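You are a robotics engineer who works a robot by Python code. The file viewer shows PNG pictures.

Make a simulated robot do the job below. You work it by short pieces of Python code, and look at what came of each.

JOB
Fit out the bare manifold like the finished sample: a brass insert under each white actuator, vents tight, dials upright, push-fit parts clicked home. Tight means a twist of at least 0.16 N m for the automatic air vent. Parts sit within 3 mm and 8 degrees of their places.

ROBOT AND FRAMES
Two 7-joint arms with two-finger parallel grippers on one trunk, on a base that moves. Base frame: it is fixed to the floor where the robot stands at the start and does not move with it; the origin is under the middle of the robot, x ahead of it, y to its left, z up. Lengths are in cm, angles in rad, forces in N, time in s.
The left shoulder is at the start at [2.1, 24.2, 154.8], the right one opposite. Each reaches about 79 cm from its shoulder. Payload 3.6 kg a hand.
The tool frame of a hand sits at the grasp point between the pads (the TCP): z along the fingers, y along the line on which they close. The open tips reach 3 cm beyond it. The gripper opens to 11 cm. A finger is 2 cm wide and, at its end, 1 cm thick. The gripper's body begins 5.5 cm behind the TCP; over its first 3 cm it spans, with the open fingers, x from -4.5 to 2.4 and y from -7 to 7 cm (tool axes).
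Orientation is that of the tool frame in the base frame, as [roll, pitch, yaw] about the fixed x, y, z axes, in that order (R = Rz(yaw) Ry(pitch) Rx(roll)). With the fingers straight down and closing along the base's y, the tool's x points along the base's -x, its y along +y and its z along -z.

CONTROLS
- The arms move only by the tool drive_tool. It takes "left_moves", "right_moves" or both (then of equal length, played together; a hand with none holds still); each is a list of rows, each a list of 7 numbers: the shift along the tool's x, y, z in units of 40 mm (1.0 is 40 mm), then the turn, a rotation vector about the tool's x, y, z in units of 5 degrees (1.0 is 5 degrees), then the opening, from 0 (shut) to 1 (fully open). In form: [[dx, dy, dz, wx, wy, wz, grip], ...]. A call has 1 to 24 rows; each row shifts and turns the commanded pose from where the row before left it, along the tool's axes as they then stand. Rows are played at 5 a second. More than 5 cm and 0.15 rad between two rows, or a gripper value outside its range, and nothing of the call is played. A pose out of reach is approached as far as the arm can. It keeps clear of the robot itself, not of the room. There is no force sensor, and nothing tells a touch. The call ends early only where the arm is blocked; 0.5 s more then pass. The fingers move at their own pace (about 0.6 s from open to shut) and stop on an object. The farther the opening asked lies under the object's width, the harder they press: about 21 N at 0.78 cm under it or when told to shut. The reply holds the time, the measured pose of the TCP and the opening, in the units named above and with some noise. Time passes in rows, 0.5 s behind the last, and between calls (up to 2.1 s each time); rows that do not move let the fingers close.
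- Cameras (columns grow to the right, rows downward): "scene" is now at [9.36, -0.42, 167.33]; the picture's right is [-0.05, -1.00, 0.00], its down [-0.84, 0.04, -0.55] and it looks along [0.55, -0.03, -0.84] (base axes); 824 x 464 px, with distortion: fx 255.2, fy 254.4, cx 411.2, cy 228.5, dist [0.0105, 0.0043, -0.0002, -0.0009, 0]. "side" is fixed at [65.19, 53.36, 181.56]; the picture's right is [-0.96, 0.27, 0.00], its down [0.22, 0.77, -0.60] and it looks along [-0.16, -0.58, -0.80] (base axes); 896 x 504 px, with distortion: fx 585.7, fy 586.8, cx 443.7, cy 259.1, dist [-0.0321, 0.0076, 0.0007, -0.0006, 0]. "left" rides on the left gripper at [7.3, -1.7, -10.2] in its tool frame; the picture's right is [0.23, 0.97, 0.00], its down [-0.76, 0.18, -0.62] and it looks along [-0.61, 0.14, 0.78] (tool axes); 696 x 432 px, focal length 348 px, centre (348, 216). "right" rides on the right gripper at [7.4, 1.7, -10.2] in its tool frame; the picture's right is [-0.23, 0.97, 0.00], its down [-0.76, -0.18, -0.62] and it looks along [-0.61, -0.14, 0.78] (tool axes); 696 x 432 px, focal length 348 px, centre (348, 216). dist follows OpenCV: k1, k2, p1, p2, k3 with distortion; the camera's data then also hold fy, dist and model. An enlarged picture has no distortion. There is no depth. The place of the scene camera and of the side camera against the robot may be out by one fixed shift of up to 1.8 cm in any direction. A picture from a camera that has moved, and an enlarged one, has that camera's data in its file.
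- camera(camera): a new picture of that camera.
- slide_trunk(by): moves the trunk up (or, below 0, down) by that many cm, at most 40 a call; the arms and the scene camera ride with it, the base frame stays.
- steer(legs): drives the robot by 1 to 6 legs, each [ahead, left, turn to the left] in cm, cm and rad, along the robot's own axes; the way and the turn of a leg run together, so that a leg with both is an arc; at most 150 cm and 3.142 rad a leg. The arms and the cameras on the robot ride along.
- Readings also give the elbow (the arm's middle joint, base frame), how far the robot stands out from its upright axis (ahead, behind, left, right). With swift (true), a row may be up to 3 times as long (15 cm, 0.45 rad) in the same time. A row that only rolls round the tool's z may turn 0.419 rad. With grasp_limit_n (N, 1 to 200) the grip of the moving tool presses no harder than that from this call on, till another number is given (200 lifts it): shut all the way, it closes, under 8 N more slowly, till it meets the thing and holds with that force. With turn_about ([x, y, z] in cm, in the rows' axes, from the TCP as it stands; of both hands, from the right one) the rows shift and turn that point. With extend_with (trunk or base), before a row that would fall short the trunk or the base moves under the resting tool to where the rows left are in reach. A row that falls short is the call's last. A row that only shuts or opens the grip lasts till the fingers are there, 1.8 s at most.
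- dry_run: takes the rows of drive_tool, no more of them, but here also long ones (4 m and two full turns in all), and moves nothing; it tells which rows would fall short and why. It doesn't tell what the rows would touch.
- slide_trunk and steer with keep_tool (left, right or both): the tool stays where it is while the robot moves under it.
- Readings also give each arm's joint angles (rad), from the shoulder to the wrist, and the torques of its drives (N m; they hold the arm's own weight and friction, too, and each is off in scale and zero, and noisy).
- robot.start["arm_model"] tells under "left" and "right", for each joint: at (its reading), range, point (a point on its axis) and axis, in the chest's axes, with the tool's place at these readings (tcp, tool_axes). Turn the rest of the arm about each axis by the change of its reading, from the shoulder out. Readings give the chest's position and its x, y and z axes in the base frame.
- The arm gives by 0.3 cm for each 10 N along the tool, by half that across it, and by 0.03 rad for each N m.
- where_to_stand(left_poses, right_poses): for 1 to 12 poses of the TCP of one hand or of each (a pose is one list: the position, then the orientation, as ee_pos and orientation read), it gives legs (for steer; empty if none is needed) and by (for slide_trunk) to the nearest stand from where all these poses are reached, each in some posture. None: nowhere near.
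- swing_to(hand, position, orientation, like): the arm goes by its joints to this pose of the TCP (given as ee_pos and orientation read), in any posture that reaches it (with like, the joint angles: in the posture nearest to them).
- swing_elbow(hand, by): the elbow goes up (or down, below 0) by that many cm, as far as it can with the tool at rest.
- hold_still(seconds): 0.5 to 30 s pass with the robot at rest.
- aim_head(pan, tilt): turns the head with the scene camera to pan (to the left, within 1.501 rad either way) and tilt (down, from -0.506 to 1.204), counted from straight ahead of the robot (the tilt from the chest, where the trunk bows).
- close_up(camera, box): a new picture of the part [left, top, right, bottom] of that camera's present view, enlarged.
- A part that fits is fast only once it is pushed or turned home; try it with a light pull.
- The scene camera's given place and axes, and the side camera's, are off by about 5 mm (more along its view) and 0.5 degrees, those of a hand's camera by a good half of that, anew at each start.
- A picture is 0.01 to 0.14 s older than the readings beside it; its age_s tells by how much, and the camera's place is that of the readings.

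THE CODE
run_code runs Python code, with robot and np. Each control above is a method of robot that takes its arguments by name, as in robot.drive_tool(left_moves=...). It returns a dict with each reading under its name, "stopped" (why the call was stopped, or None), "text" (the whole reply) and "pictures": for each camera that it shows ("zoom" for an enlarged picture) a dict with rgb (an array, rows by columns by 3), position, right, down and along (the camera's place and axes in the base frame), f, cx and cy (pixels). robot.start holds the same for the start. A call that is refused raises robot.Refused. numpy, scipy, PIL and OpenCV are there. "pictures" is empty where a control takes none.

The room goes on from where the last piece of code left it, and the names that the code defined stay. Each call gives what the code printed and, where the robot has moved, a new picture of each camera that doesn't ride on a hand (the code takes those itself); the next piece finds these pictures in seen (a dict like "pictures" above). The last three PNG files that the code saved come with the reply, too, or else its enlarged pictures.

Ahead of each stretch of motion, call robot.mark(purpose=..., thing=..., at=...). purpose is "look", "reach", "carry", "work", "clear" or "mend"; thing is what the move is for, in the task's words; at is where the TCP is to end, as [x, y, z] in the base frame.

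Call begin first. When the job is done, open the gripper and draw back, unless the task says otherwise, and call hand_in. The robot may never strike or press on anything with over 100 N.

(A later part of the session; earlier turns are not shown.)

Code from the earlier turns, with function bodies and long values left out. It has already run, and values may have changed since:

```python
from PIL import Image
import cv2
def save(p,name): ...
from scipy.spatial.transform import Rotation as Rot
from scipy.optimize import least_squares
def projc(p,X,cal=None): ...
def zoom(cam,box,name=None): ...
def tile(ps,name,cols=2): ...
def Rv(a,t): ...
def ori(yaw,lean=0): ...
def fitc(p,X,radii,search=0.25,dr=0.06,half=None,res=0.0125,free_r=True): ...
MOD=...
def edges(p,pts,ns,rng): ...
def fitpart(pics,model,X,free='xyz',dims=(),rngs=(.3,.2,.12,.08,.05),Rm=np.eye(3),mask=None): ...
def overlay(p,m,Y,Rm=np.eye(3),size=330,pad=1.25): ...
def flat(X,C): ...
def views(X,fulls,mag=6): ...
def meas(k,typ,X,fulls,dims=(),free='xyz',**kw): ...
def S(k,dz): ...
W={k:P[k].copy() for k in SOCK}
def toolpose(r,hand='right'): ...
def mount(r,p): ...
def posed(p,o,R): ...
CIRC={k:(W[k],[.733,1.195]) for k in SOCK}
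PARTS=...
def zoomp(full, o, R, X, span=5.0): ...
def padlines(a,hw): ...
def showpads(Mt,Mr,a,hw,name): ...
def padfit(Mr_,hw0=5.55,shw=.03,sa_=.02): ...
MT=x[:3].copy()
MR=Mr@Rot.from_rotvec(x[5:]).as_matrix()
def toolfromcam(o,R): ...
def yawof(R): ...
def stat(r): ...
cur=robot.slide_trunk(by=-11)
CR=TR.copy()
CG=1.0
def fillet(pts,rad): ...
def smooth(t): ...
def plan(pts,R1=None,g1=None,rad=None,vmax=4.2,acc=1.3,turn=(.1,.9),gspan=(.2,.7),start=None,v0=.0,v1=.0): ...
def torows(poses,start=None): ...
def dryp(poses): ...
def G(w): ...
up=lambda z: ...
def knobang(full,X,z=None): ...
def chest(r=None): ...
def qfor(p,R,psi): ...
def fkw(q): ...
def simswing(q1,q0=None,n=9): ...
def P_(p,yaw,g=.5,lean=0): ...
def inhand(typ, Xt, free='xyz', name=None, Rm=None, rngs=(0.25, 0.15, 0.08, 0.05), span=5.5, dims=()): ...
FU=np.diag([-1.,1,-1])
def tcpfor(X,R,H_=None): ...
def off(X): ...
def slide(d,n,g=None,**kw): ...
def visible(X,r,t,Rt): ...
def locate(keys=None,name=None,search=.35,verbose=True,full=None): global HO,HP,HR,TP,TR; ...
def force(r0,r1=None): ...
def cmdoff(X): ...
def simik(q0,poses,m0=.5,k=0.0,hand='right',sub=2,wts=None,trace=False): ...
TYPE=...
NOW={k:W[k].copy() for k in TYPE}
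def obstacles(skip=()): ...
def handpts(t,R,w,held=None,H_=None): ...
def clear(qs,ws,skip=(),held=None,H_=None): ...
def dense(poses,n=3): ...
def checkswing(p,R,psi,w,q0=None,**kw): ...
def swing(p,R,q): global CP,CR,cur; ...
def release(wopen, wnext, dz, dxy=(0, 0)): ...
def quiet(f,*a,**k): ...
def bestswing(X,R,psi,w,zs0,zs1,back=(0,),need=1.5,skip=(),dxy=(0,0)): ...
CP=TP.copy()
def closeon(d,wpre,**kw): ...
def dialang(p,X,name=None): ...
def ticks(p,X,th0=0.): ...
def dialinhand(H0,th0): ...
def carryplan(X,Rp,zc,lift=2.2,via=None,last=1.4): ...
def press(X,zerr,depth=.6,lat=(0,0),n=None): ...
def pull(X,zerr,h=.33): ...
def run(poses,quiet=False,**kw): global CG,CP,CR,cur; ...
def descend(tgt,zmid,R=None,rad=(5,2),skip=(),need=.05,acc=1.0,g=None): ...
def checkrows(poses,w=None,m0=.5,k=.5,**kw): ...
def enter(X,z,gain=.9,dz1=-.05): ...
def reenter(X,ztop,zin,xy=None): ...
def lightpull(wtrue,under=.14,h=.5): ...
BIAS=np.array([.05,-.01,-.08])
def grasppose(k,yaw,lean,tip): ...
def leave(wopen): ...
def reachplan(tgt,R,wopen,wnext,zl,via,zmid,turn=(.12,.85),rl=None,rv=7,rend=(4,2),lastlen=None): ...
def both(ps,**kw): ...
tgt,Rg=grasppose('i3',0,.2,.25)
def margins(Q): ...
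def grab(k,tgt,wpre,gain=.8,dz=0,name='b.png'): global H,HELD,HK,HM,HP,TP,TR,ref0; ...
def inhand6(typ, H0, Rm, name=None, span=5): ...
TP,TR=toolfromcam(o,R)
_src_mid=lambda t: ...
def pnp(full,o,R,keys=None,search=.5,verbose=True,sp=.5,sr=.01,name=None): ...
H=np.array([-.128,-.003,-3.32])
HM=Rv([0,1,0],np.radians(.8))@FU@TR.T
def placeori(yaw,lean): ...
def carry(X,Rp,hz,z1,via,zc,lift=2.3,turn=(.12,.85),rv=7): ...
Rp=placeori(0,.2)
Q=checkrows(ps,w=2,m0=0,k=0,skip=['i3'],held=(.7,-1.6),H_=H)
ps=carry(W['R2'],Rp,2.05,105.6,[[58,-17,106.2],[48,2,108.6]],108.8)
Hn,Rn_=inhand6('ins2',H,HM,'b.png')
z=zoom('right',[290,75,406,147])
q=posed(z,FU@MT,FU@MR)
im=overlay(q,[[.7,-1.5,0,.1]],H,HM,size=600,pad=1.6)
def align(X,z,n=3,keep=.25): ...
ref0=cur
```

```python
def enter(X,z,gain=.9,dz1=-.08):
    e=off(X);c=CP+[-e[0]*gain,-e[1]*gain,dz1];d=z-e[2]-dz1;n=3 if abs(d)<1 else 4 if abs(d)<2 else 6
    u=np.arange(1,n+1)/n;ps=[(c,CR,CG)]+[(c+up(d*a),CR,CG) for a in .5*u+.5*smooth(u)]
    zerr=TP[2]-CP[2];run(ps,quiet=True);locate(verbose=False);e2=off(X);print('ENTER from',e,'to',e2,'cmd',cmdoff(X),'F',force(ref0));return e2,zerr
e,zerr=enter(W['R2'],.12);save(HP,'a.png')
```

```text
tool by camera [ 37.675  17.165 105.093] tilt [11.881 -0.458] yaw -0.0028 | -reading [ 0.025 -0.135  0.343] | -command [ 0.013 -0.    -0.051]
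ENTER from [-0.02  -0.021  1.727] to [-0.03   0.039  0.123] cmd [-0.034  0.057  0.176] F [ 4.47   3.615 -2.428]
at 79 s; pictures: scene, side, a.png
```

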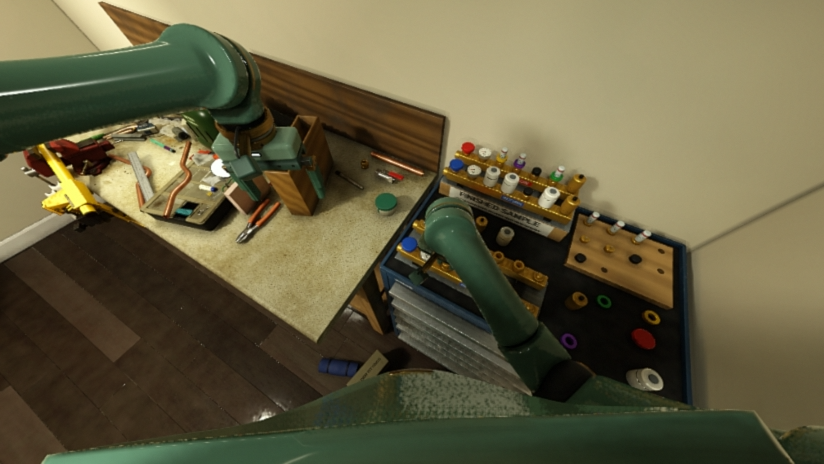

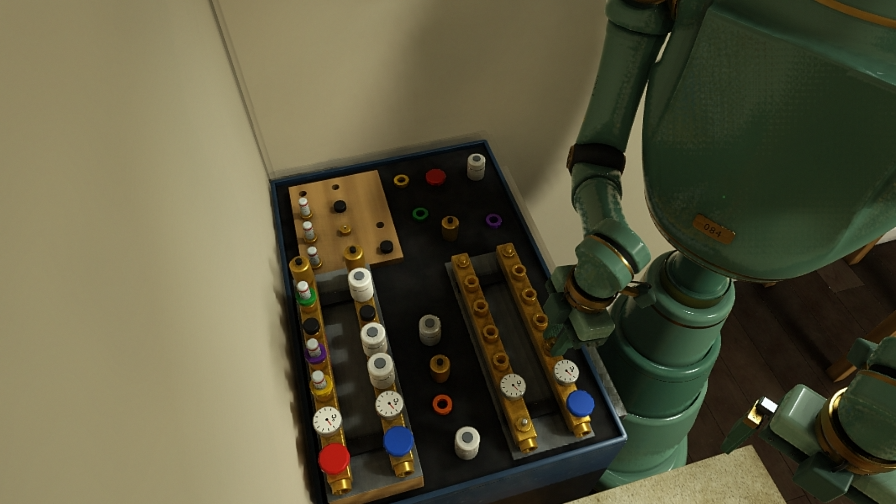

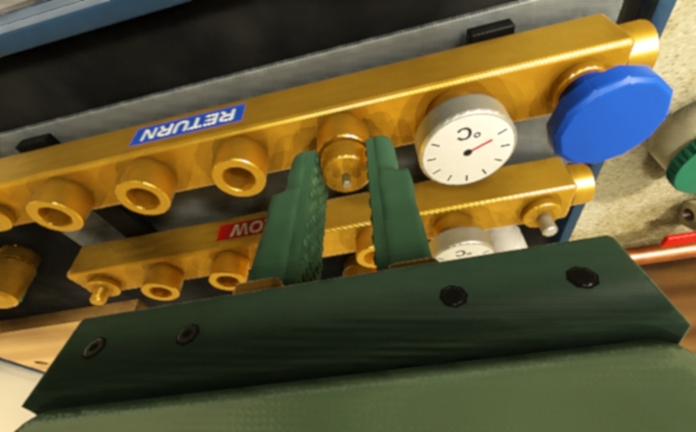

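```python
def partnow(typ,X,name=None,span=5):
    # where the fitted part stands: its axis is the seat's, only its height is free
    m=MOD[typ];z=zoomp(HP,HO,HR,X+up(_src_mid(typ)),span);q=posed(z,HO,HR);w=cur['right_grip_width']/2;o=FU@MT
    def mask(p,pts):
        s0=(pts-TP)@TR@FU;d=o-s0;ok=np.ones(len(pts))
        for t in np.linspace(0,.9,90):
            s=s0+d*t;ok[(np.abs(s[:,0])<1.08)&(np.abs(s[:,1])>w-.06)&(np.abs(s[:,1])<w+1.6)&(s[:,2]>-3.06)]=0;ok[(s[:,2]>5.4)&(s[:,0]>-2.5)]=0
        return ok
    best=None
    for dz in(0,.25,.5):
        f=fitpart([q],m,X+up(dz),'z',rngs=(.12,.08,.05),mask=mask)
        if best is None or f['inl'][0]>best['inl'][0]: best=f
    if name: Image.fromarray(overlay(q,m,best['X'],size=600,pad=1.5)).save(name)
    print('PART above seat %.3f'%(best['X'][2]-X[2]),best['inl']);return best['X'][2]-X[2]
robot.mark(purpose='work',thing='brass insert',at=list(tcpfor(W['R2'],Rp)))
ref0=cur;e=press(W['R2']+up(.04),-.05,depth=.6,n=3);partnow('ins2',W['R2']);stat(cur)
lightpull(2.08,under=.12);partnow('ins2',W['R2'],'b.png');save(HP,'a.png')
```

```text
tool by camera [ 37.67   17.162 105.042] tilt [12.288 -0.372] yaw -0.0035 | -reading [ 0.02  -0.138  0.342] | -command [ 0.007 -0.003  0.584]
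PRESS off [-0.012  0.041  0.037] F [  0.381   1.676 -13.5  ] w 1.95
PART above seat 0.079 [0.45]
t 79.5 pos [37.65, 17.3, 104.7] ori [-3.138, 0.218, -3.14] w 1.95 elbow [22.81, -7.43, 113.88] psi 6 
  q [0.204, -0.021, -0.562, 1.843, 0.852, -2.484, 2.049] tau [6.49, -2.58, 0.71, 2.2, 0.44, 0.79, -0.04] chest [1.91, 5.53, 143.78] stopped None
tool by camera [ 37.71   17.171 105.472] tilt [12.045 -0.358] yaw -0.0046 | -reading [-0.09  -0.169  0.252] | -command [ 0.048  0.006 -0.1  ]
LIGHT PULL hand rose 0.430 w 2.08 F [-3.424 -2.764  2.592]
PART above seat 0.322 [0.42]
at 81 s; pictures: scene, side, b.png, a.png
```

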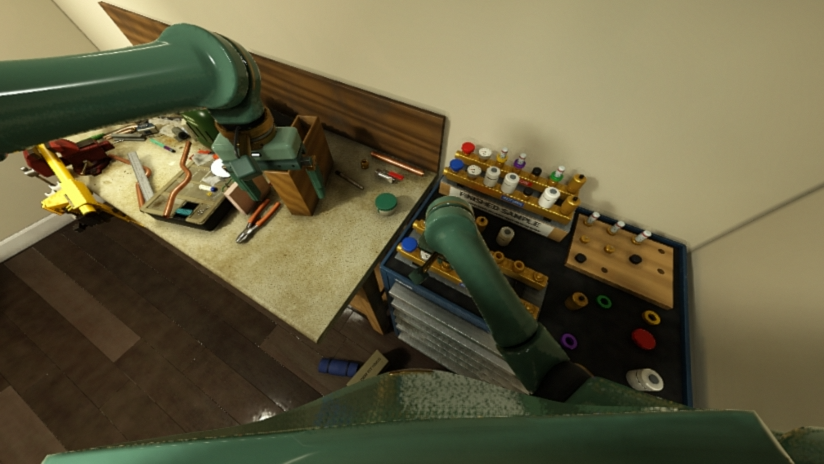

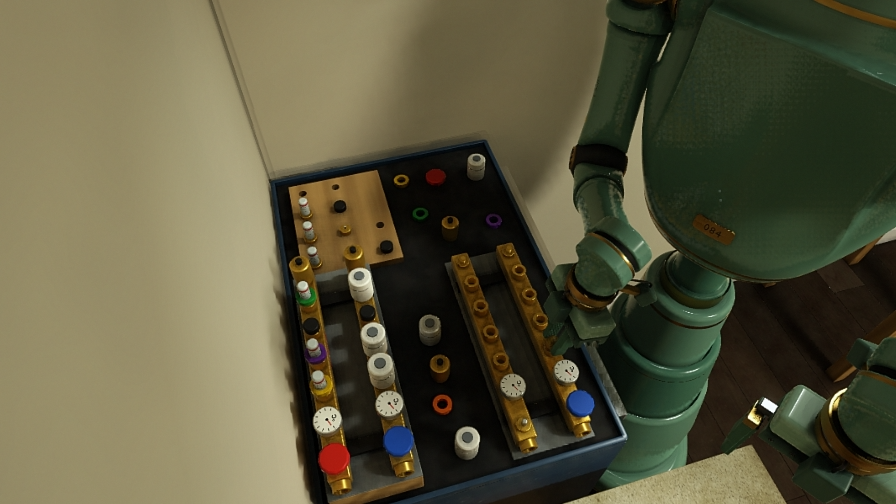

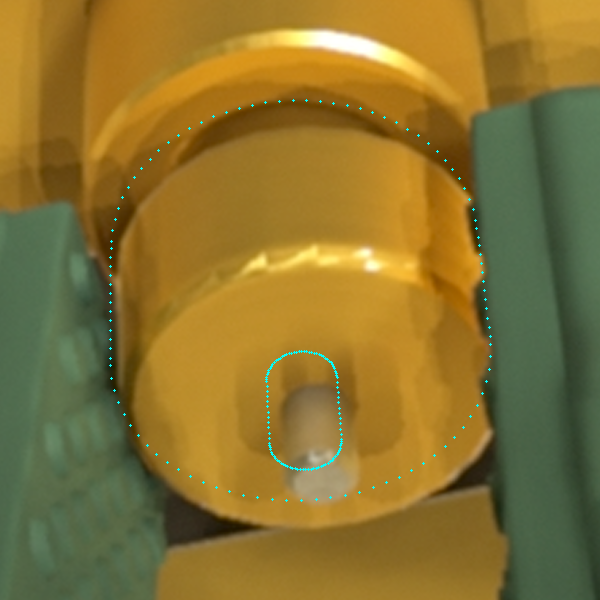

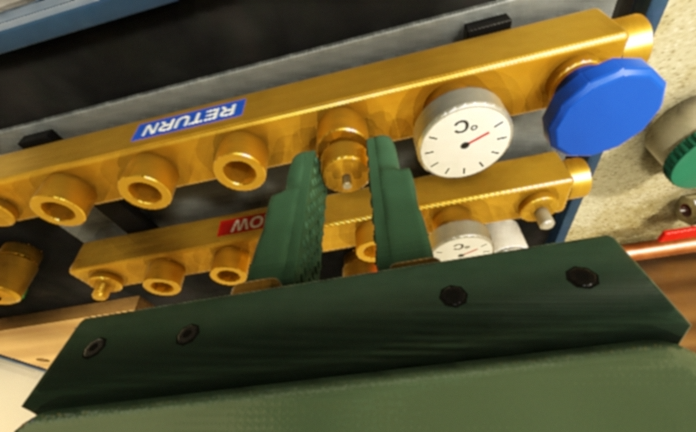

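```python
robot.mark(purpose='mend',thing='brass insert',at=list(tcpfor(W['R2'],Rp)))
CG=0.0
c=cmdoff(W['R2']);top=CP+up(2.05-c[2])
run([(CP,CR,0.)]+[(CP+(top-CP)*u,CR,0.) for u in(.25,.7,1)]+[(top-up(.3),CR,0.)],quiet=True);locate(verbose=False)
Hn=inhand('ins2',H,'xy','b.png',Rm=HM,rngs=(.15,.08,.05));Hp=inhand('pin',Hn,'xy',Rm=HM,rngs=(.08,.05,.04),span=3);print(off(W['R2']),H);save(HP,'a.png')
```

```text
tool by camera [ 37.642  17.268 106.583] tilt [12.016 -0.391] yaw -0.0049 | -reading [-0.058 -0.082  0.283] | -command [-0.02   0.103 -0.135]
in hand (upright tool frame) [-0.072 -0.001 -3.32 ] [0.68] 
in hand (upright tool frame) [-0.061  0.003 -3.32 ] [0.86] 
[-0.055  0.146  1.615] [-0.128 -0.003 -3.32 ]
at 82 s; pictures: scene, side, b.png, a.png
```

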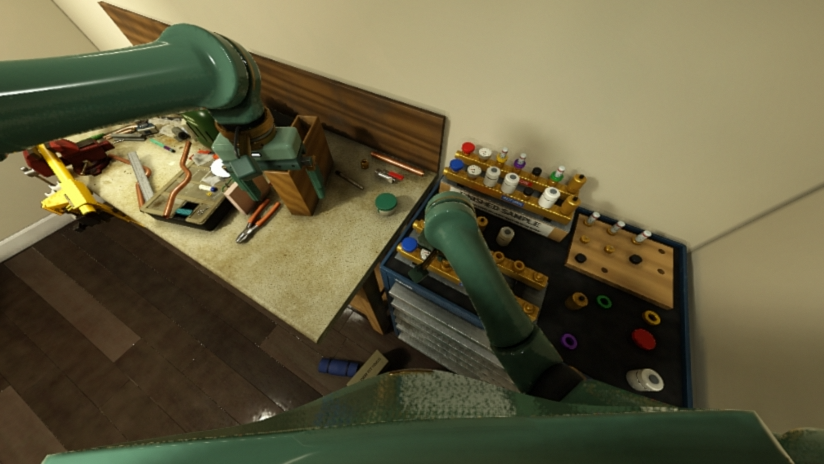

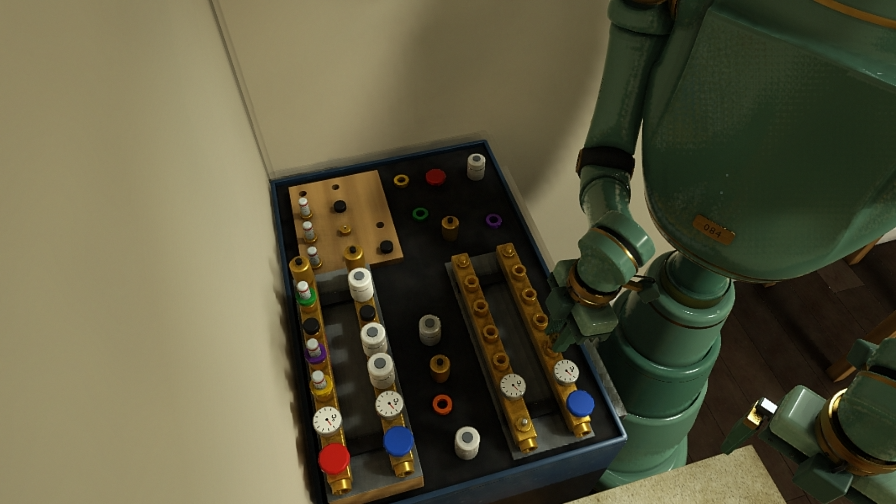

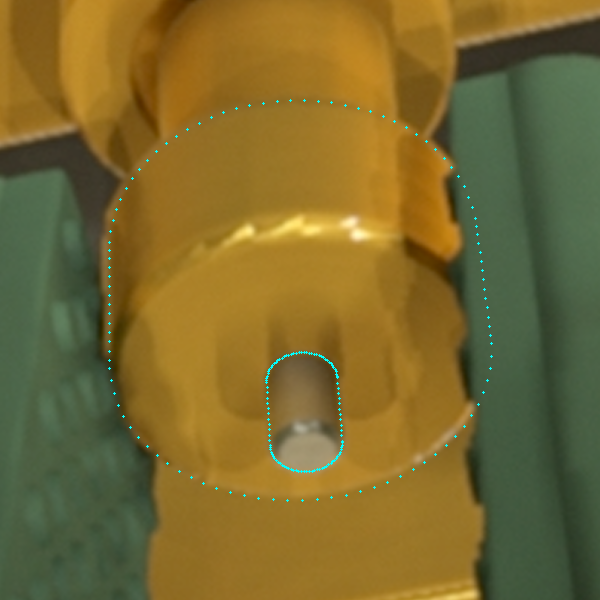

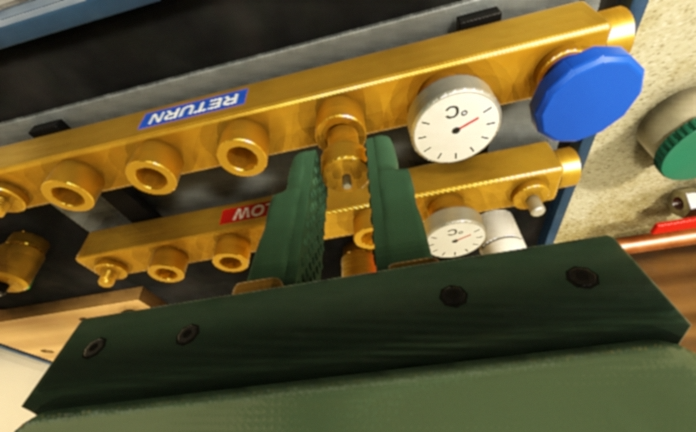

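```python
H=np.array([-.09,0,-3.29]);ref0=cur
e,zerr=enter(W['R2'],.9,gain=.8,dz1=0)
assert e[2]<1.15
robot.mark(purpose='work',thing='brass insert',at=list(tcpfor(W['R2'],Rp)))
e=press(W['R2']+up(.05),-.05,depth=.92);partnow('ins2',W['R2'],'b.png');stat(cur)
```

```text
tool by camera [ 37.669  17.099 105.919] tilt [12.097 -0.198] yaw -0.0045 | -reading [ 0.019 -0.071  0.279] | -command [-0.013  0.053 -0.047]
ENTER from [-0.024  0.149  1.652] to [ 0.007 -0.009  0.988] cmd [ 0.016 -0.059  1.035] F [-0.308 -1.736 -1.503]
tool by camera [ 37.666  17.091 104.87 ] tilt [12.562 -0.037] yaw -0.0063 | -reading [-0.044 -0.129  0.16 ] | -command [-0.016  0.045  0.759]
PRESS off [ 0.031 -0.007 -0.105] F [  0.051  -1.449 -24.298] w 2.01
PART above seat 0.075 [0.67]
t 85.0 pos [37.71, 17.22, 104.71] ori [3.136, 0.221, 3.137] w 2.01 elbow [22.7, -8.1, 113.51] psi 7 
  q [0.204, -0.007, -0.571, 1.847, 0.848, -2.463, 2.051] tau [0.07, -0.13, 0.53, -1.21, 0.85, 0.27, -0.04] chest [1.94, 5.54, 143.86] stopped None
at 85 s; pictures: scene, side, b.png
```

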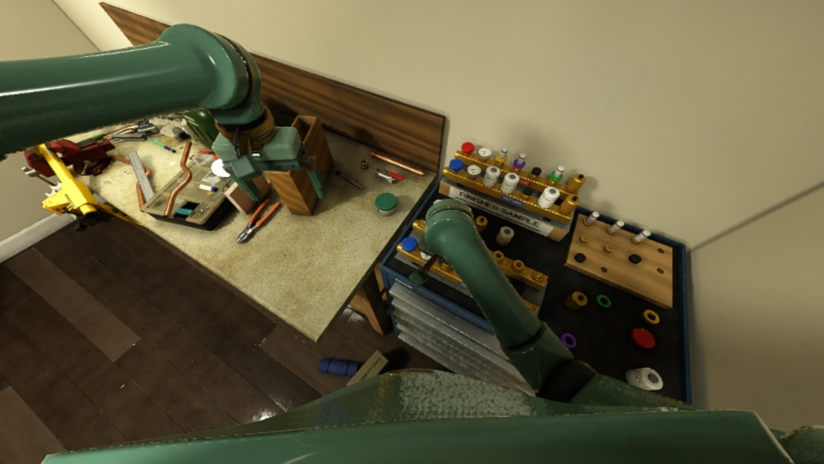

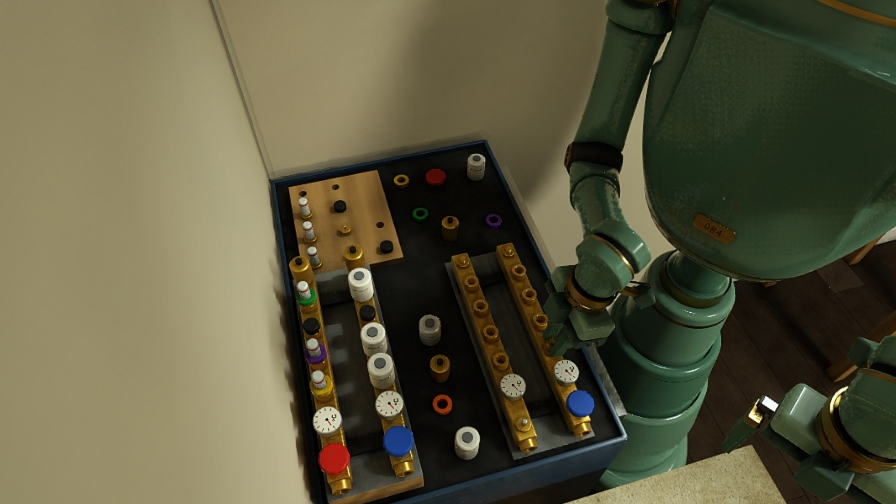

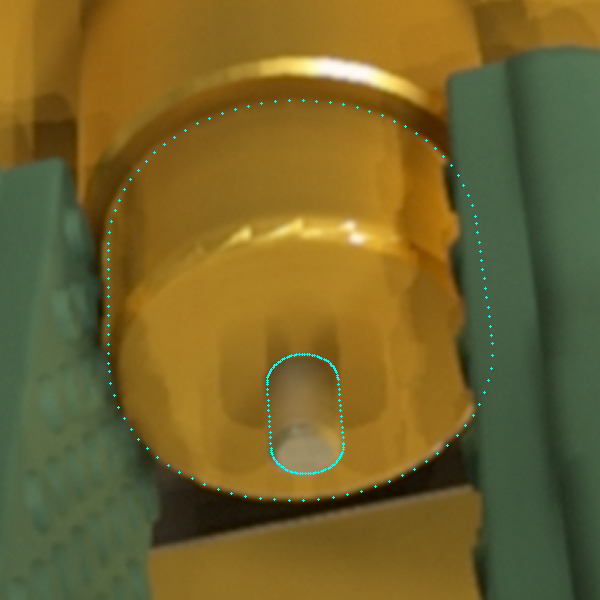

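```python
def featherpull(limit=1.6,h=.55):
    base=np.r_[CP[:2],TP[2]-.1];z0=TP[2]
    run([((CP+base)/2,CR,0.),(base,CR,0.)],quiet=True)
    run([(base,CR,0.),(base+up(h*.5),CR,0.),(base+up(h+.1),CR,0.)],quiet=True,grasp_limit_n=limit)
    locate(verbose=False);print('FEATHER PULL hand rose %.3f'%(TP[2]-z0),'w',cur['right_grip_width'],'F',force(ref0))
featherpull();partnow('ins2',W['R2'],'b.png');save(HP,'a.png')
```

```text
tool by camera [ 37.795  17.065 105.227] tilt [11.712 -0.309] yaw -0.0051 | -reading [-0.045 -0.215  0.307] | -command [ 0.114  0.019 -0.192]
FEATHER PULL hand rose 0.358 w 2.07 F [ 0.516 -1.811  0.775]
PART above seat 0.280 [0.48]
at 87 s; pictures: scene, side, b.png, a.png
```

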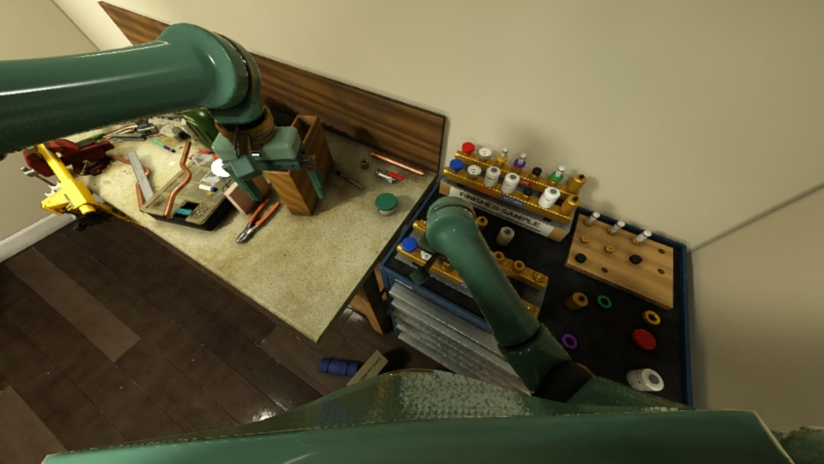

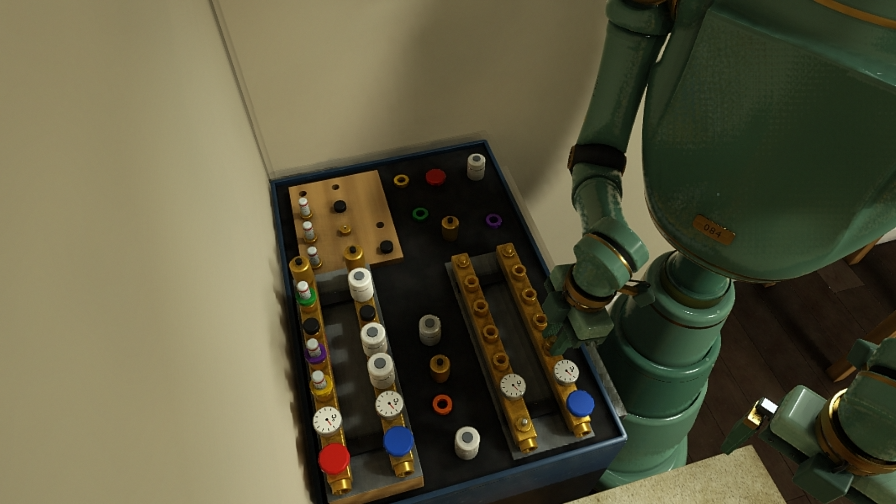

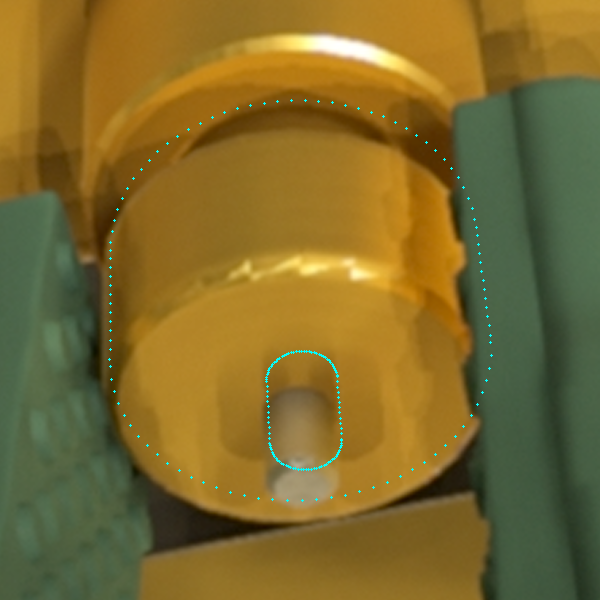

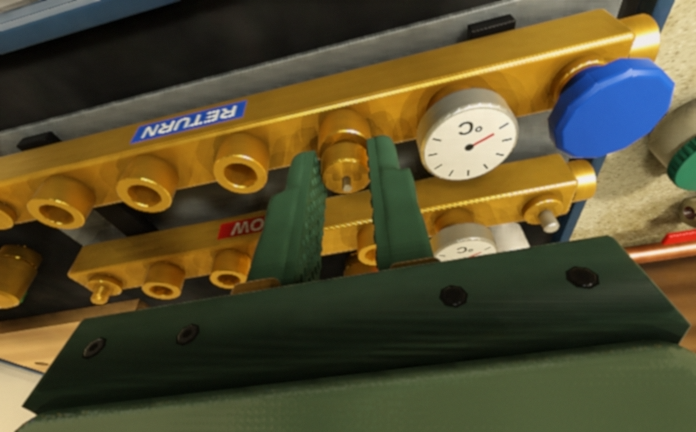

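```python
robot.mark(purpose='carry',thing='brass insert',at=list(TP-up(.36)))
run(slide([-.06,.02,-.36-.19-.1],3),quiet=True);locate(verbose=False);partnow('ins2',W['R2'],'b.png')
NOW['i3']=W['R2'].copy();HELD=None
def show_reach(k,yaw,lean,tip,wopen,wnext,zl,via,zmid,skip=(),**kw):
    global tgt,Rg
    tgt,Rg=grasppose(k,yaw,lean,tip);ps=reachplan(tgt,Rg,wopen,wnext,zl,via,zmid,**kw)
    Q=checkrows(ps,m0=0,k=0,skip=[k]+list(skip));dryp(ps);return ps
ps=show_reach('cap2',0,0,.25,2.8,3.4,107.6,[[50,0,107.2],[59,-16,105.2]],103.8,skip=['i3'])
```

```text
tool by camera [ 37.691  17.105 104.865] tilt [11.851 -0.38 ] yaw -0.0053 | -reading [-0.089 -0.085  0.135] | -command [0.069 0.039 0.095]
PART above seat 0.051 [0.7]
  psi [5, 1, 3, 8, 15, 21, 25, 28, 29] q end [ 0.352  0.638  0.253  1.064  1.121 -1.962  0.722] elbow [ 35.932 -24.387 121.625] min elbow y -24.6 min margin 0.20
  clearance [('R2', (0.17, 0, 39)), ('tray', (0.32, 53, 1)), ('dial1', (0.73, 3, 38)), ('R3', (1.28, 0, 14)), ('barR', (1.35, 0, 32))]
dry 18 every row is in reach
at 88 s; pictures: scene, side, b.png
```

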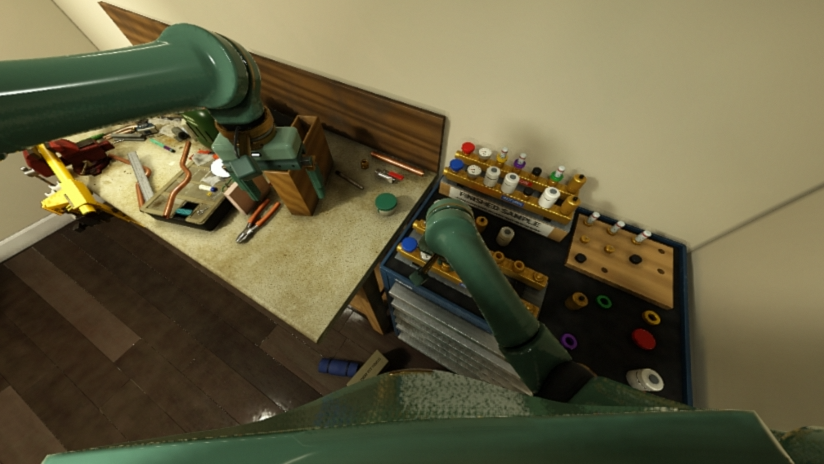

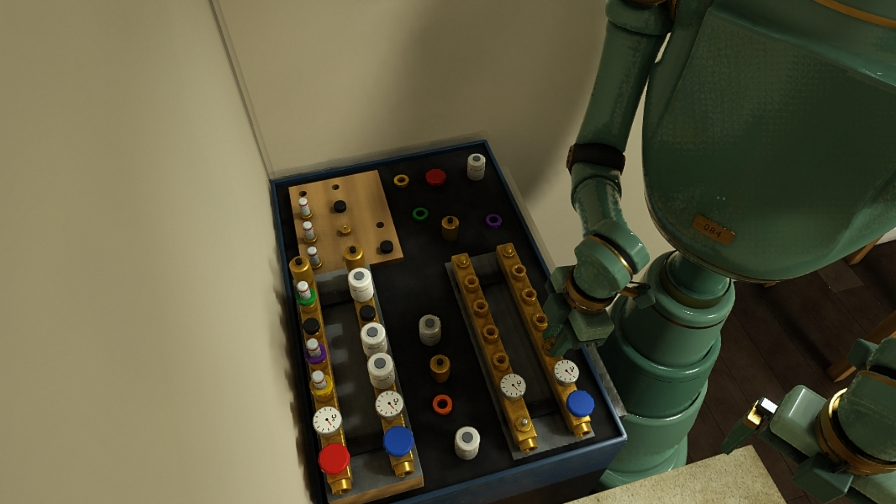

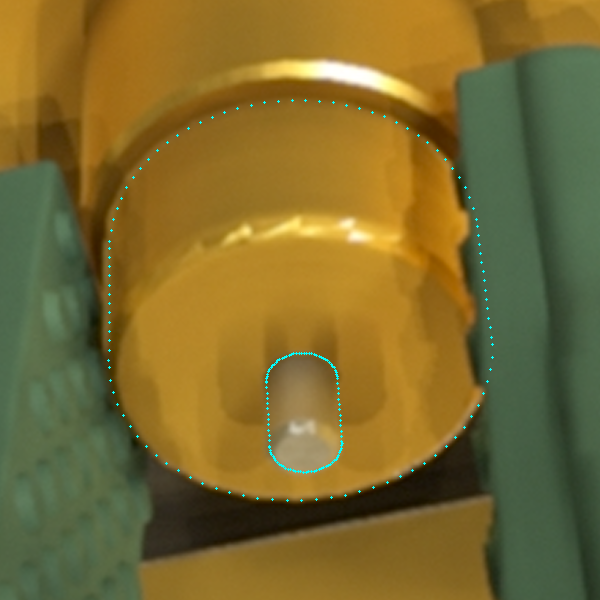

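```python
ps=show_reach('cap2',0,0,.25,2.8,3.4,108.0,[[50,0,107.2],[59,-16,105.2]],103.8)
robot.mark(purpose='reach',thing='black cap',at=list(tgt))
run(ps,grasp_limit_n=200);locate(full='a.png');print('to target',TP-tgt)
```

```text
psi [5, 1, 2, 7, 14, 21, 25, 27, 29] q end [ 0.353  0.636  0.256  1.064  1.118 -1.963  0.721] elbow [ 35.929 -24.341 121.602] min elbow y -24.6 min margin 0.18
  clearance [('R2', (0.17, 0, 39)), ('i3', (0.22, 0, 39)), ('tray', (0.32, 53, 1)), ('dial1', (0.73, 3, 38)), ('R3', (1.28, 0, 14))]
dry 18 every row is in reach
t 91.7 pos [64.98, -23.19, 100.84] ori [-3.141, 0.0, 3.14] w 3.34 elbow [35.82, -24.4, 121.7] psi 31 
  q [0.349, 0.646, 0.243, 1.063, 1.129, -1.953, 0.724] tau [9.79, 10.9, 3.48, 5.57, 0.1, 0.12, 0.06] chest [2.04, 5.6, 143.73] stopped None
pnp ['h_dial2', 'cap2', 'i1', 'i2'] rms 0.34 sd [0.027 0.03  0.024]
tool by camera [ 64.886 -23.439 101.025] tilt [ 0.141 -0.078] yaw -0.0023 | -reading [-0.094 -0.249  0.185] | -command [ 0.054 -0.019 -0.045]
to target [ 0.004 -0.009  0.035]
at 92 s; pictures: scene, side, a.png
```

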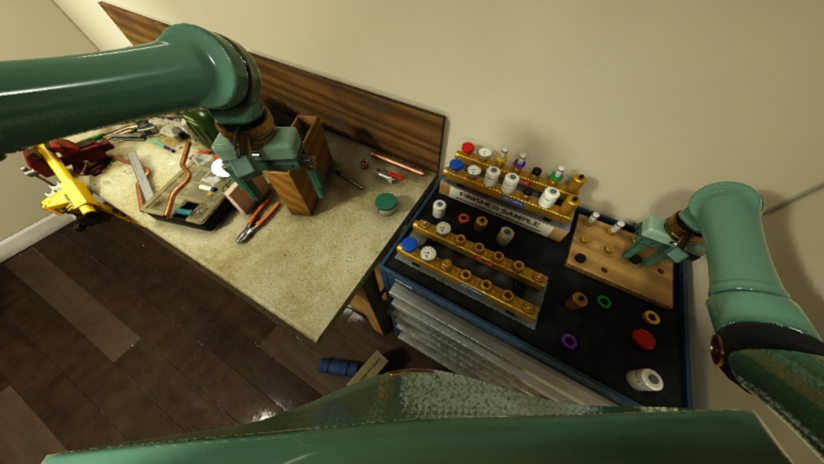

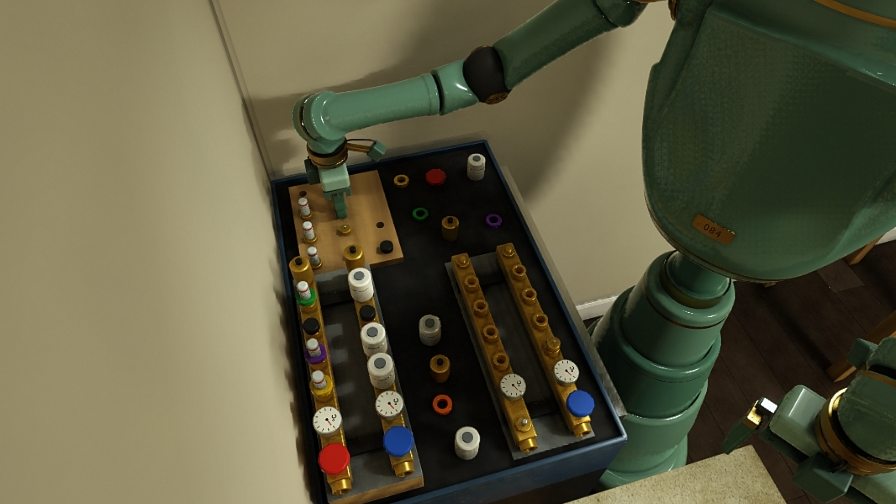

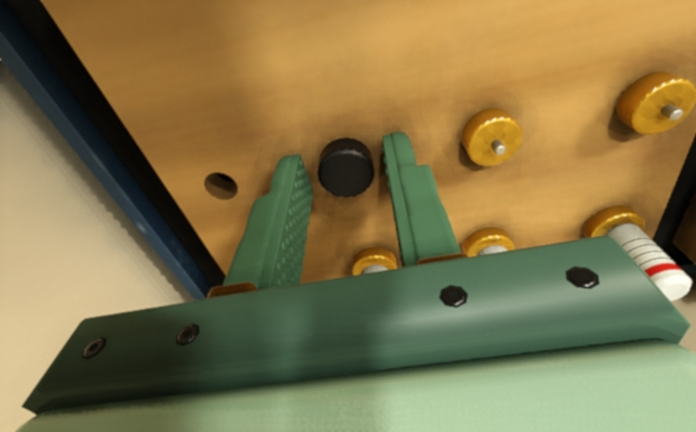

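```python
FIT={'ins':'ins2'}
def grab(k,tgt,wpre,gain=.8,name='b.png',tilt=False,**kw):
    global H,HM,HELD,HK,H0
    d=(tgt-TP)*gain*(np.abs(tgt-TP)>.03);ref=cur;tp=TP.copy()
    if np.abs(d).max()>0: closeon(d,wpre,quiet=True,**kw)
    else: run([(CP,CR,0.)],quiet=True,**kw)
    PARTS.pop(k,None);CIRC.pop(k,None);HELD=TYPE[k];HK=k;H=FU@TR.T@(NOW[k]-tp-d)
    locate(verbose=False,full='a.png',search=.25)
    exp=FU@TR.T@(NOW[k]-TP);HM=FU@TR.T;print('w',cur['right_grip_width'],'moved',TP-tp,'asked',d,'expected',exp,'F',force(ref))
    H=inhand(FIT.get(TYPE[k],TYPE[k]),exp,'xy',name,Rm=HM,span=7 if TYPE[k] in('act','vent','meter') else 5.5)
    if NOW[k][2]>97: CIRC['h_'+k]=(np.r_[W[k][:2],97.70],[.768])
grab('cap2',tgt,2.9)
Rp=placeori(0,0);ps=carry(W['F4'],Rp,2.05,105.4,[[56,-11,106.2]],108.2)
Q=checkrows(ps,w=2.3,m0=0,k=0,skip=['cap2'],held=(.7,-1.55),H_=H);t=dryp(ps)
```

```text
tool by camera [ 64.862 -23.453 100.931] tilt [ 0.075 -0.089] yaw -0.0022 | -reading [-0.058 -0.143  0.101] | -command [ 0.031 -0.033 -0.11 ]
w 2.25 moved [-0.024 -0.014 -0.094] asked [-0.     0.    -0.028] expected [ 0.015  0.028 -3.191] F [-0.46   0.098  0.857]
in hand (upright tool frame) [ 0.076 -0.013 -3.191] [0.45] 
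  psi [30, 29, 26, 23, 20, 21, 19] q end [ 0.284  0.209 -0.239  1.851  1.563 -2.834  2.155] elbow [ 28.874 -13.077 115.12 ] min elbow y -24.9 min margin 0.00
  clearance [('tray', (-1.33, 0, 51)), ('mat', (0.32, 0, 51)), ('F4', (0.57, 41, 51)), ('F5', (1.39, 32, 55)), ('barF', (1.97, 41, 51))]
dry 14 every row is in reach
at 93 s; pictures: scene, side, a.png, b.png
```

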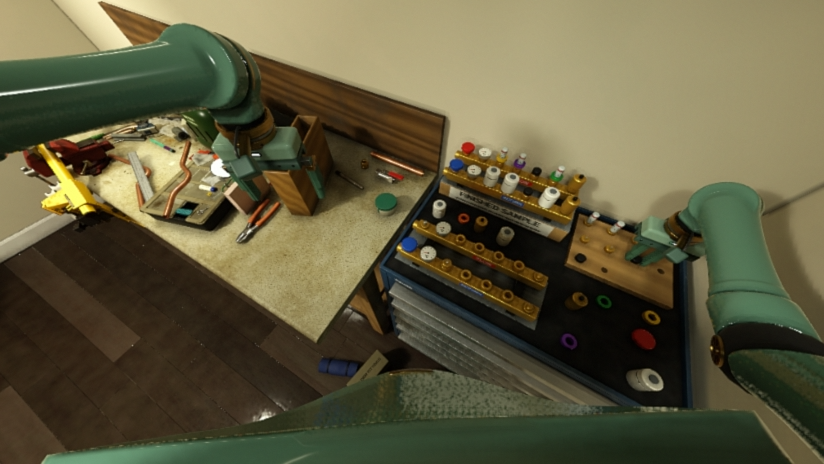

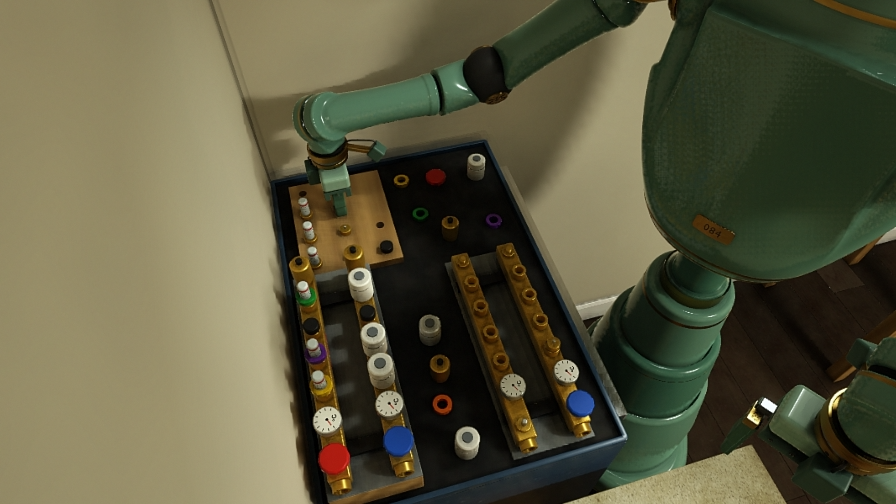

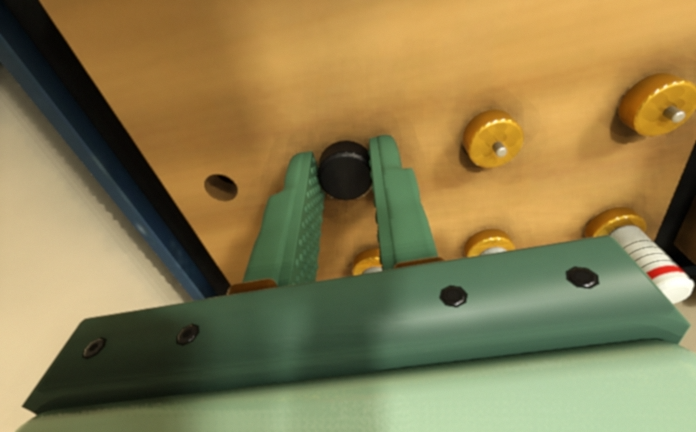

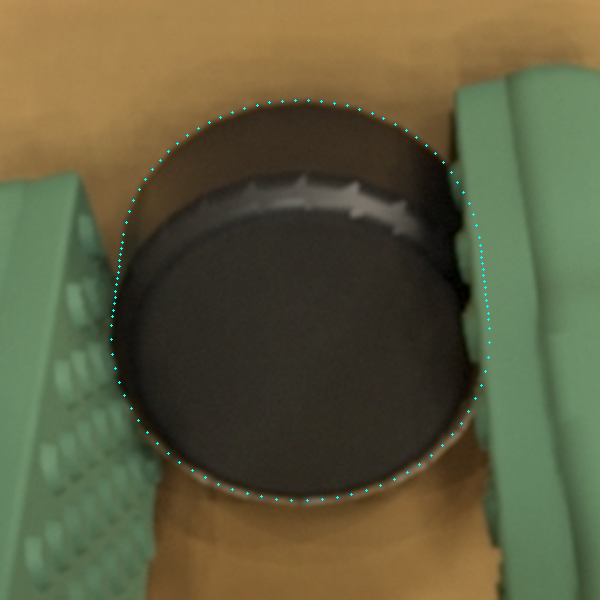

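```python
X=W['F4'];robot.mark(purpose='carry',thing='black cap',at=list(tcpfor(X,Rp)))
assert 'every row' in t
run(ps);CIRC.pop('F4');locate();ref0=cur;print('off',off(X));Hn=inhand('cap',H,'xy',Rm=HM)
e=align(X,1.68);ref0=cur
assert np.hypot(*e[:2])<.13
e,zerr=enter(X,.15);partnow('cap',X,'b.png');save(HP,'a.png')
```

```text
t 95.9 pos [46.36, 7.33, 106.54] ori [-3.141, 0.0, 3.14] w 2.25 elbow [35.18, -18.46, 118.85] psi 41 
  q [0.412, 0.513, -0.564, 1.861, 1.592, -2.419, 2.154] tau [10.64, 2.66, 5.11, 5.01, 0.12, 0.18, -0.06] chest [2.09, 5.69, 143.7] stopped None
pnp ['F2', 'F3', 'F5', 'green', 'orange', 'h_dial1', 'actB', 'ventA', 'ventB'] rms 0.67 sd [0.017 0.013 0.015]
tool by camera [ 46.322   7.153 106.844] tilt [-0.101 -0.258] yaw -0.0031 | -reading [-0.038 -0.177  0.304] | -command [-0.196  0.037 -0.172]
off [-0.256  0.038  1.958]
in hand (upright tool frame) [ 0.121 -0.019 -3.191] [0.45] 
tool by camera [ 46.574   7.218 106.524] tilt [-0.052 -0.277] yaw -0.0029 | -reading [-0.146 -0.142  0.204] | -command [-0.016  0.104 -0.146]
ALIGN from [-0.256  0.038  1.958] to [-0.002  0.101  1.637] cmd [0.021 0.008 1.783] F [ 0.077  0.033 -0.095]
tool by camera [ 46.645   7.141 105.071] tilt [-0.274 -0.279] yaw -0.0026 | -reading [-0.065 -0.209  0.191] | -command [ 0.054  0.118 -0.111]
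ENTER from [-0.002  0.101  1.637] to [0.058 0.024 0.185] cmd [ 0.023 -0.083  0.296] F [ 2.422  1.4   -0.547]
PART above seat 0.279 [0.4]
at 98 s; pictures: scene, side, b.png, a.png
```

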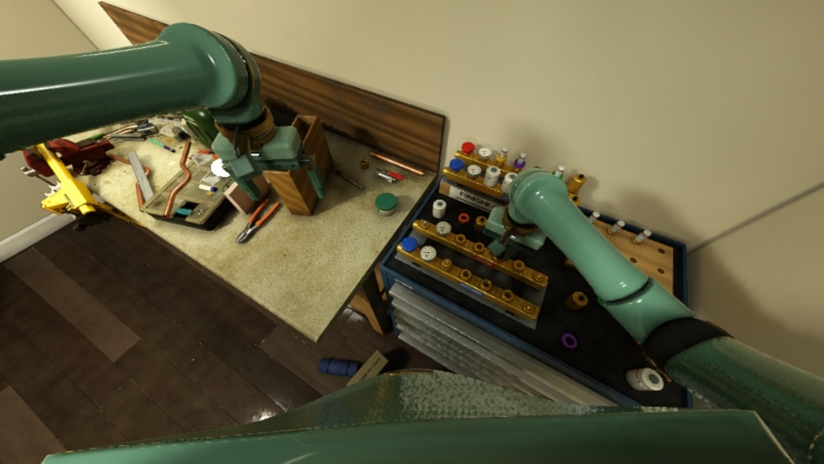

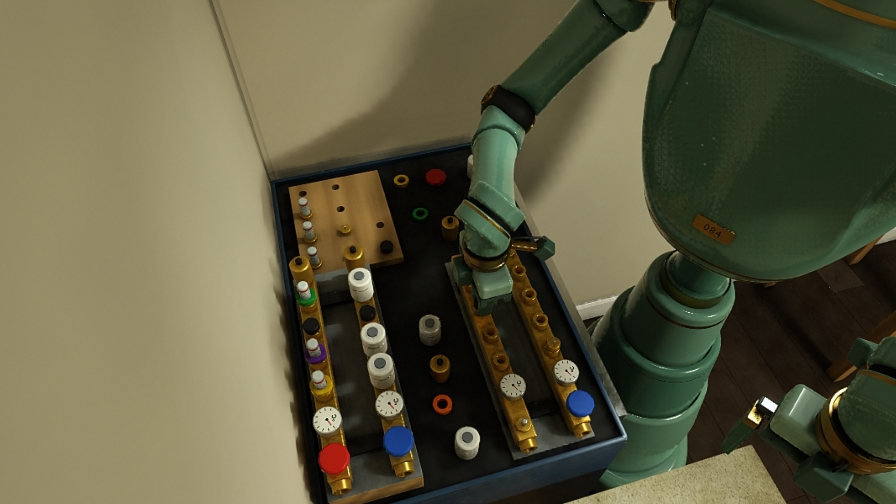

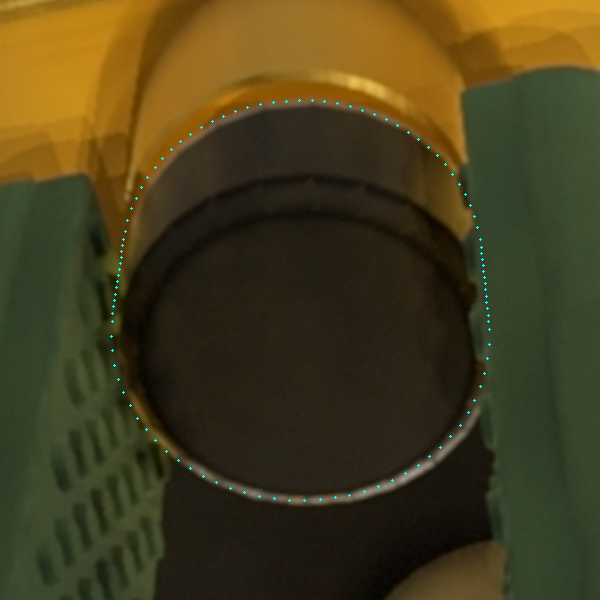

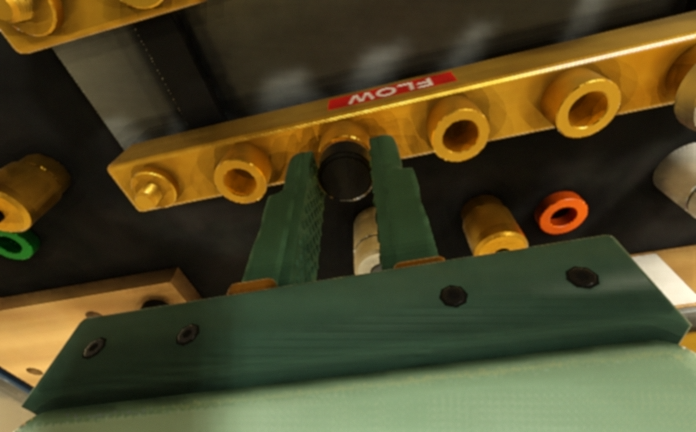

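```python
robot.mark(purpose='work',thing='black cap',at=list(tcpfor(X,Rp)))
e=press(X+up(.05),-.13,depth=.65,n=3);z_a=partnow('cap',X);stat(cur)
lightpull(2.36,under=.11);z_b=partnow('cap',X,'b.png');save(HP,'a.png')
```

```text
tool by camera [ 46.578   7.092 104.941] tilt [-0.144 -0.008] yaw -0.0025 | -reading [ 0.118 -0.188  0.121] | -command [-0.012  0.069  0.525]
PRESS off [-0.002 -0.009  0.005] F [  2.588  -1.31  -11.599] w 2.25
PART above seat 0.129 [0.46]
t 98.9 pos [46.46, 7.28, 104.82] ori [3.139, -0.001, 3.14] w 2.25 elbow [34.09, -18.7, 118.29] psi 40 
  q [0.38, 0.49, -0.546, 1.808, 1.487, -2.332, 2.042] tau [7.04, 4.77, 3.66, 1.91, -0.5, -0.2, -0.01] chest [1.97, 5.81, 143.71] stopped None
tool by camera [ 46.61    7.035 105.394] tilt [-0.255 -0.005] yaw -0.0032 | -reading [-0.02  -0.145  0.174] | -command [ 0.019  0.012 -0.077]
LIGHT PULL hand rose 0.453 w 2.25 F [ 0.562 -3.924  3.212]
PART above seat 0.584 [0.42]
at 100 s; pictures: scene, side, b.png, a.png
```

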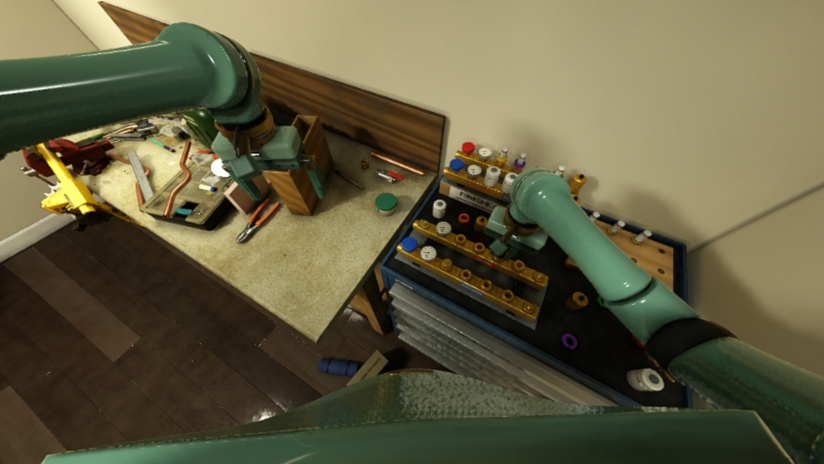

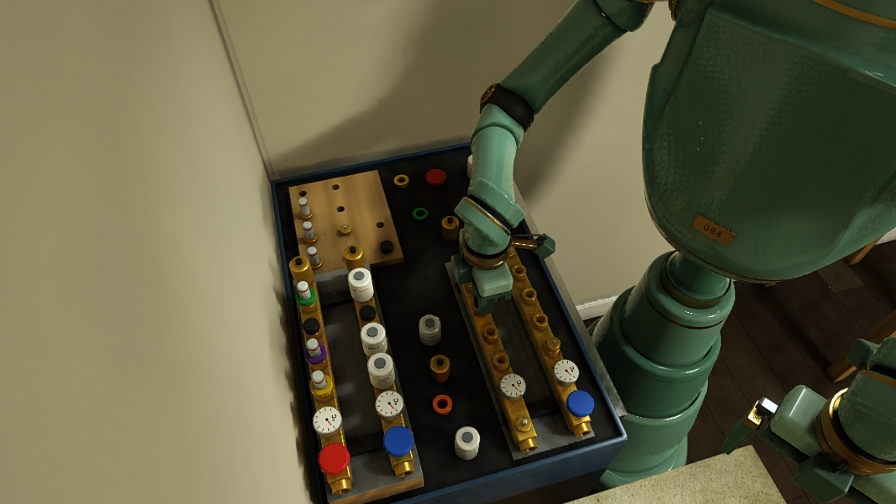

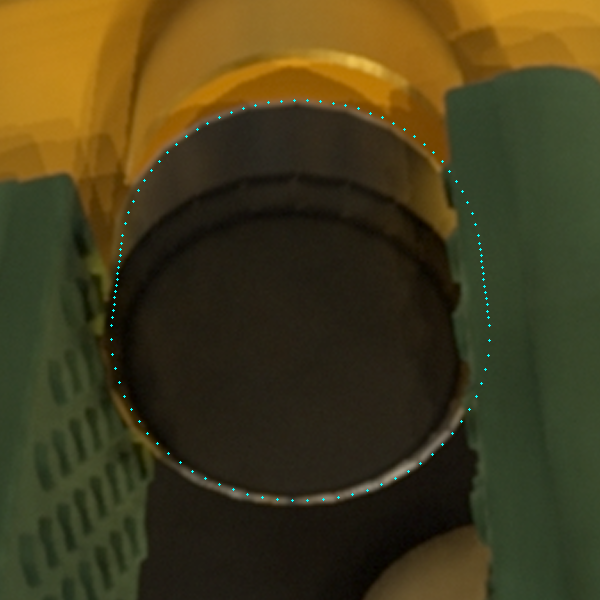

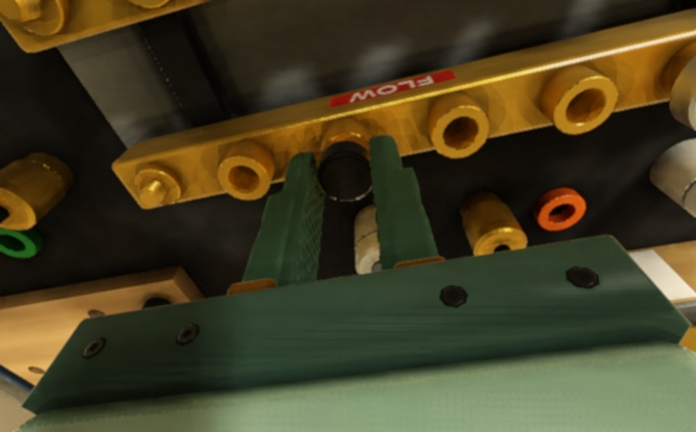

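```python
robot.mark(purpose='mend',thing='black cap',at=list(tcpfor(X,Rp)))
CG=0.0;c=cmdoff(X);top=CP+np.r_[.0-c[0],-.04-c[1],2.2-c[2]]
run([(CP+(top-CP)*u,CR,0.) for u in(.2,.6,.9,1)]+[(top-up(.15),CR,0.),(top-up(.4),CR,0.)],quiet=True);locate(verbose=False);print(off(X),cur['right_grip_width']);Hn=inhand('cap',H,'xy',Rm=HM);ref0=cur
e,zerr=enter(X,.9,dz1=-.02)
assert e[2]<1.15
robot.mark(purpose='work',thing='black cap',at=list(tcpfor(X,Rp)))
e=press(X+up(.0),-.12,depth=.8);z_a=partnow('cap',X)
featherpull(2.0);z_b=partnow('cap',X,'b.png');save(HP,'a.png')
```

```text
tool by camera [ 46.757   7.131 106.663] tilt [-0.104 -0.293] yaw -0.0022 | -reading [-0.013 -0.199  0.303] | -command [ 0.189  0.065 -0.024]
[0.179 0.014 1.776] 2.25
in hand (upright tool frame) [ 0.115 -0.031 -3.191] [0.41] 
tool by camera [ 46.6     7.141 105.681] tilt [-0.171 -0.242] yaw -0.0032 | -reading [-0.07  -0.189  0.321] | -command [ 0.193  0.087 -0.129]
ENTER from [0.179 0.014 1.776] to [0.019 0.026 0.794] cmd [-0.161 -0.052  0.924] F [-0.245 -0.233 -0.169]
tool by camera [ 46.556   7.1   104.939] tilt [ 0.211 -0.073] yaw -0.0034 | -reading [-0.074 -0.15   0.129] | -command [0.148 0.046 0.733]
PRESS off [-0.005 -0.006  0.053] F [ -2.711  -0.116 -20.474] w 2.25
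PART above seat 0.120 [0.44]
tool by camera [ 46.424   7.109 105.121] tilt [ 0.075 -0.322] yaw -0.0043 | -reading [-0.036 -0.191  0.201] | -command [ 0.017  0.055 -0.368]
FEATHER PULL hand rose 0.182 w 2.37 F [-1.456 -2.298  5.432]
PART above seat 0.128 [0.58]
at 106 s; pictures: scene, side, b.png, a.png
```

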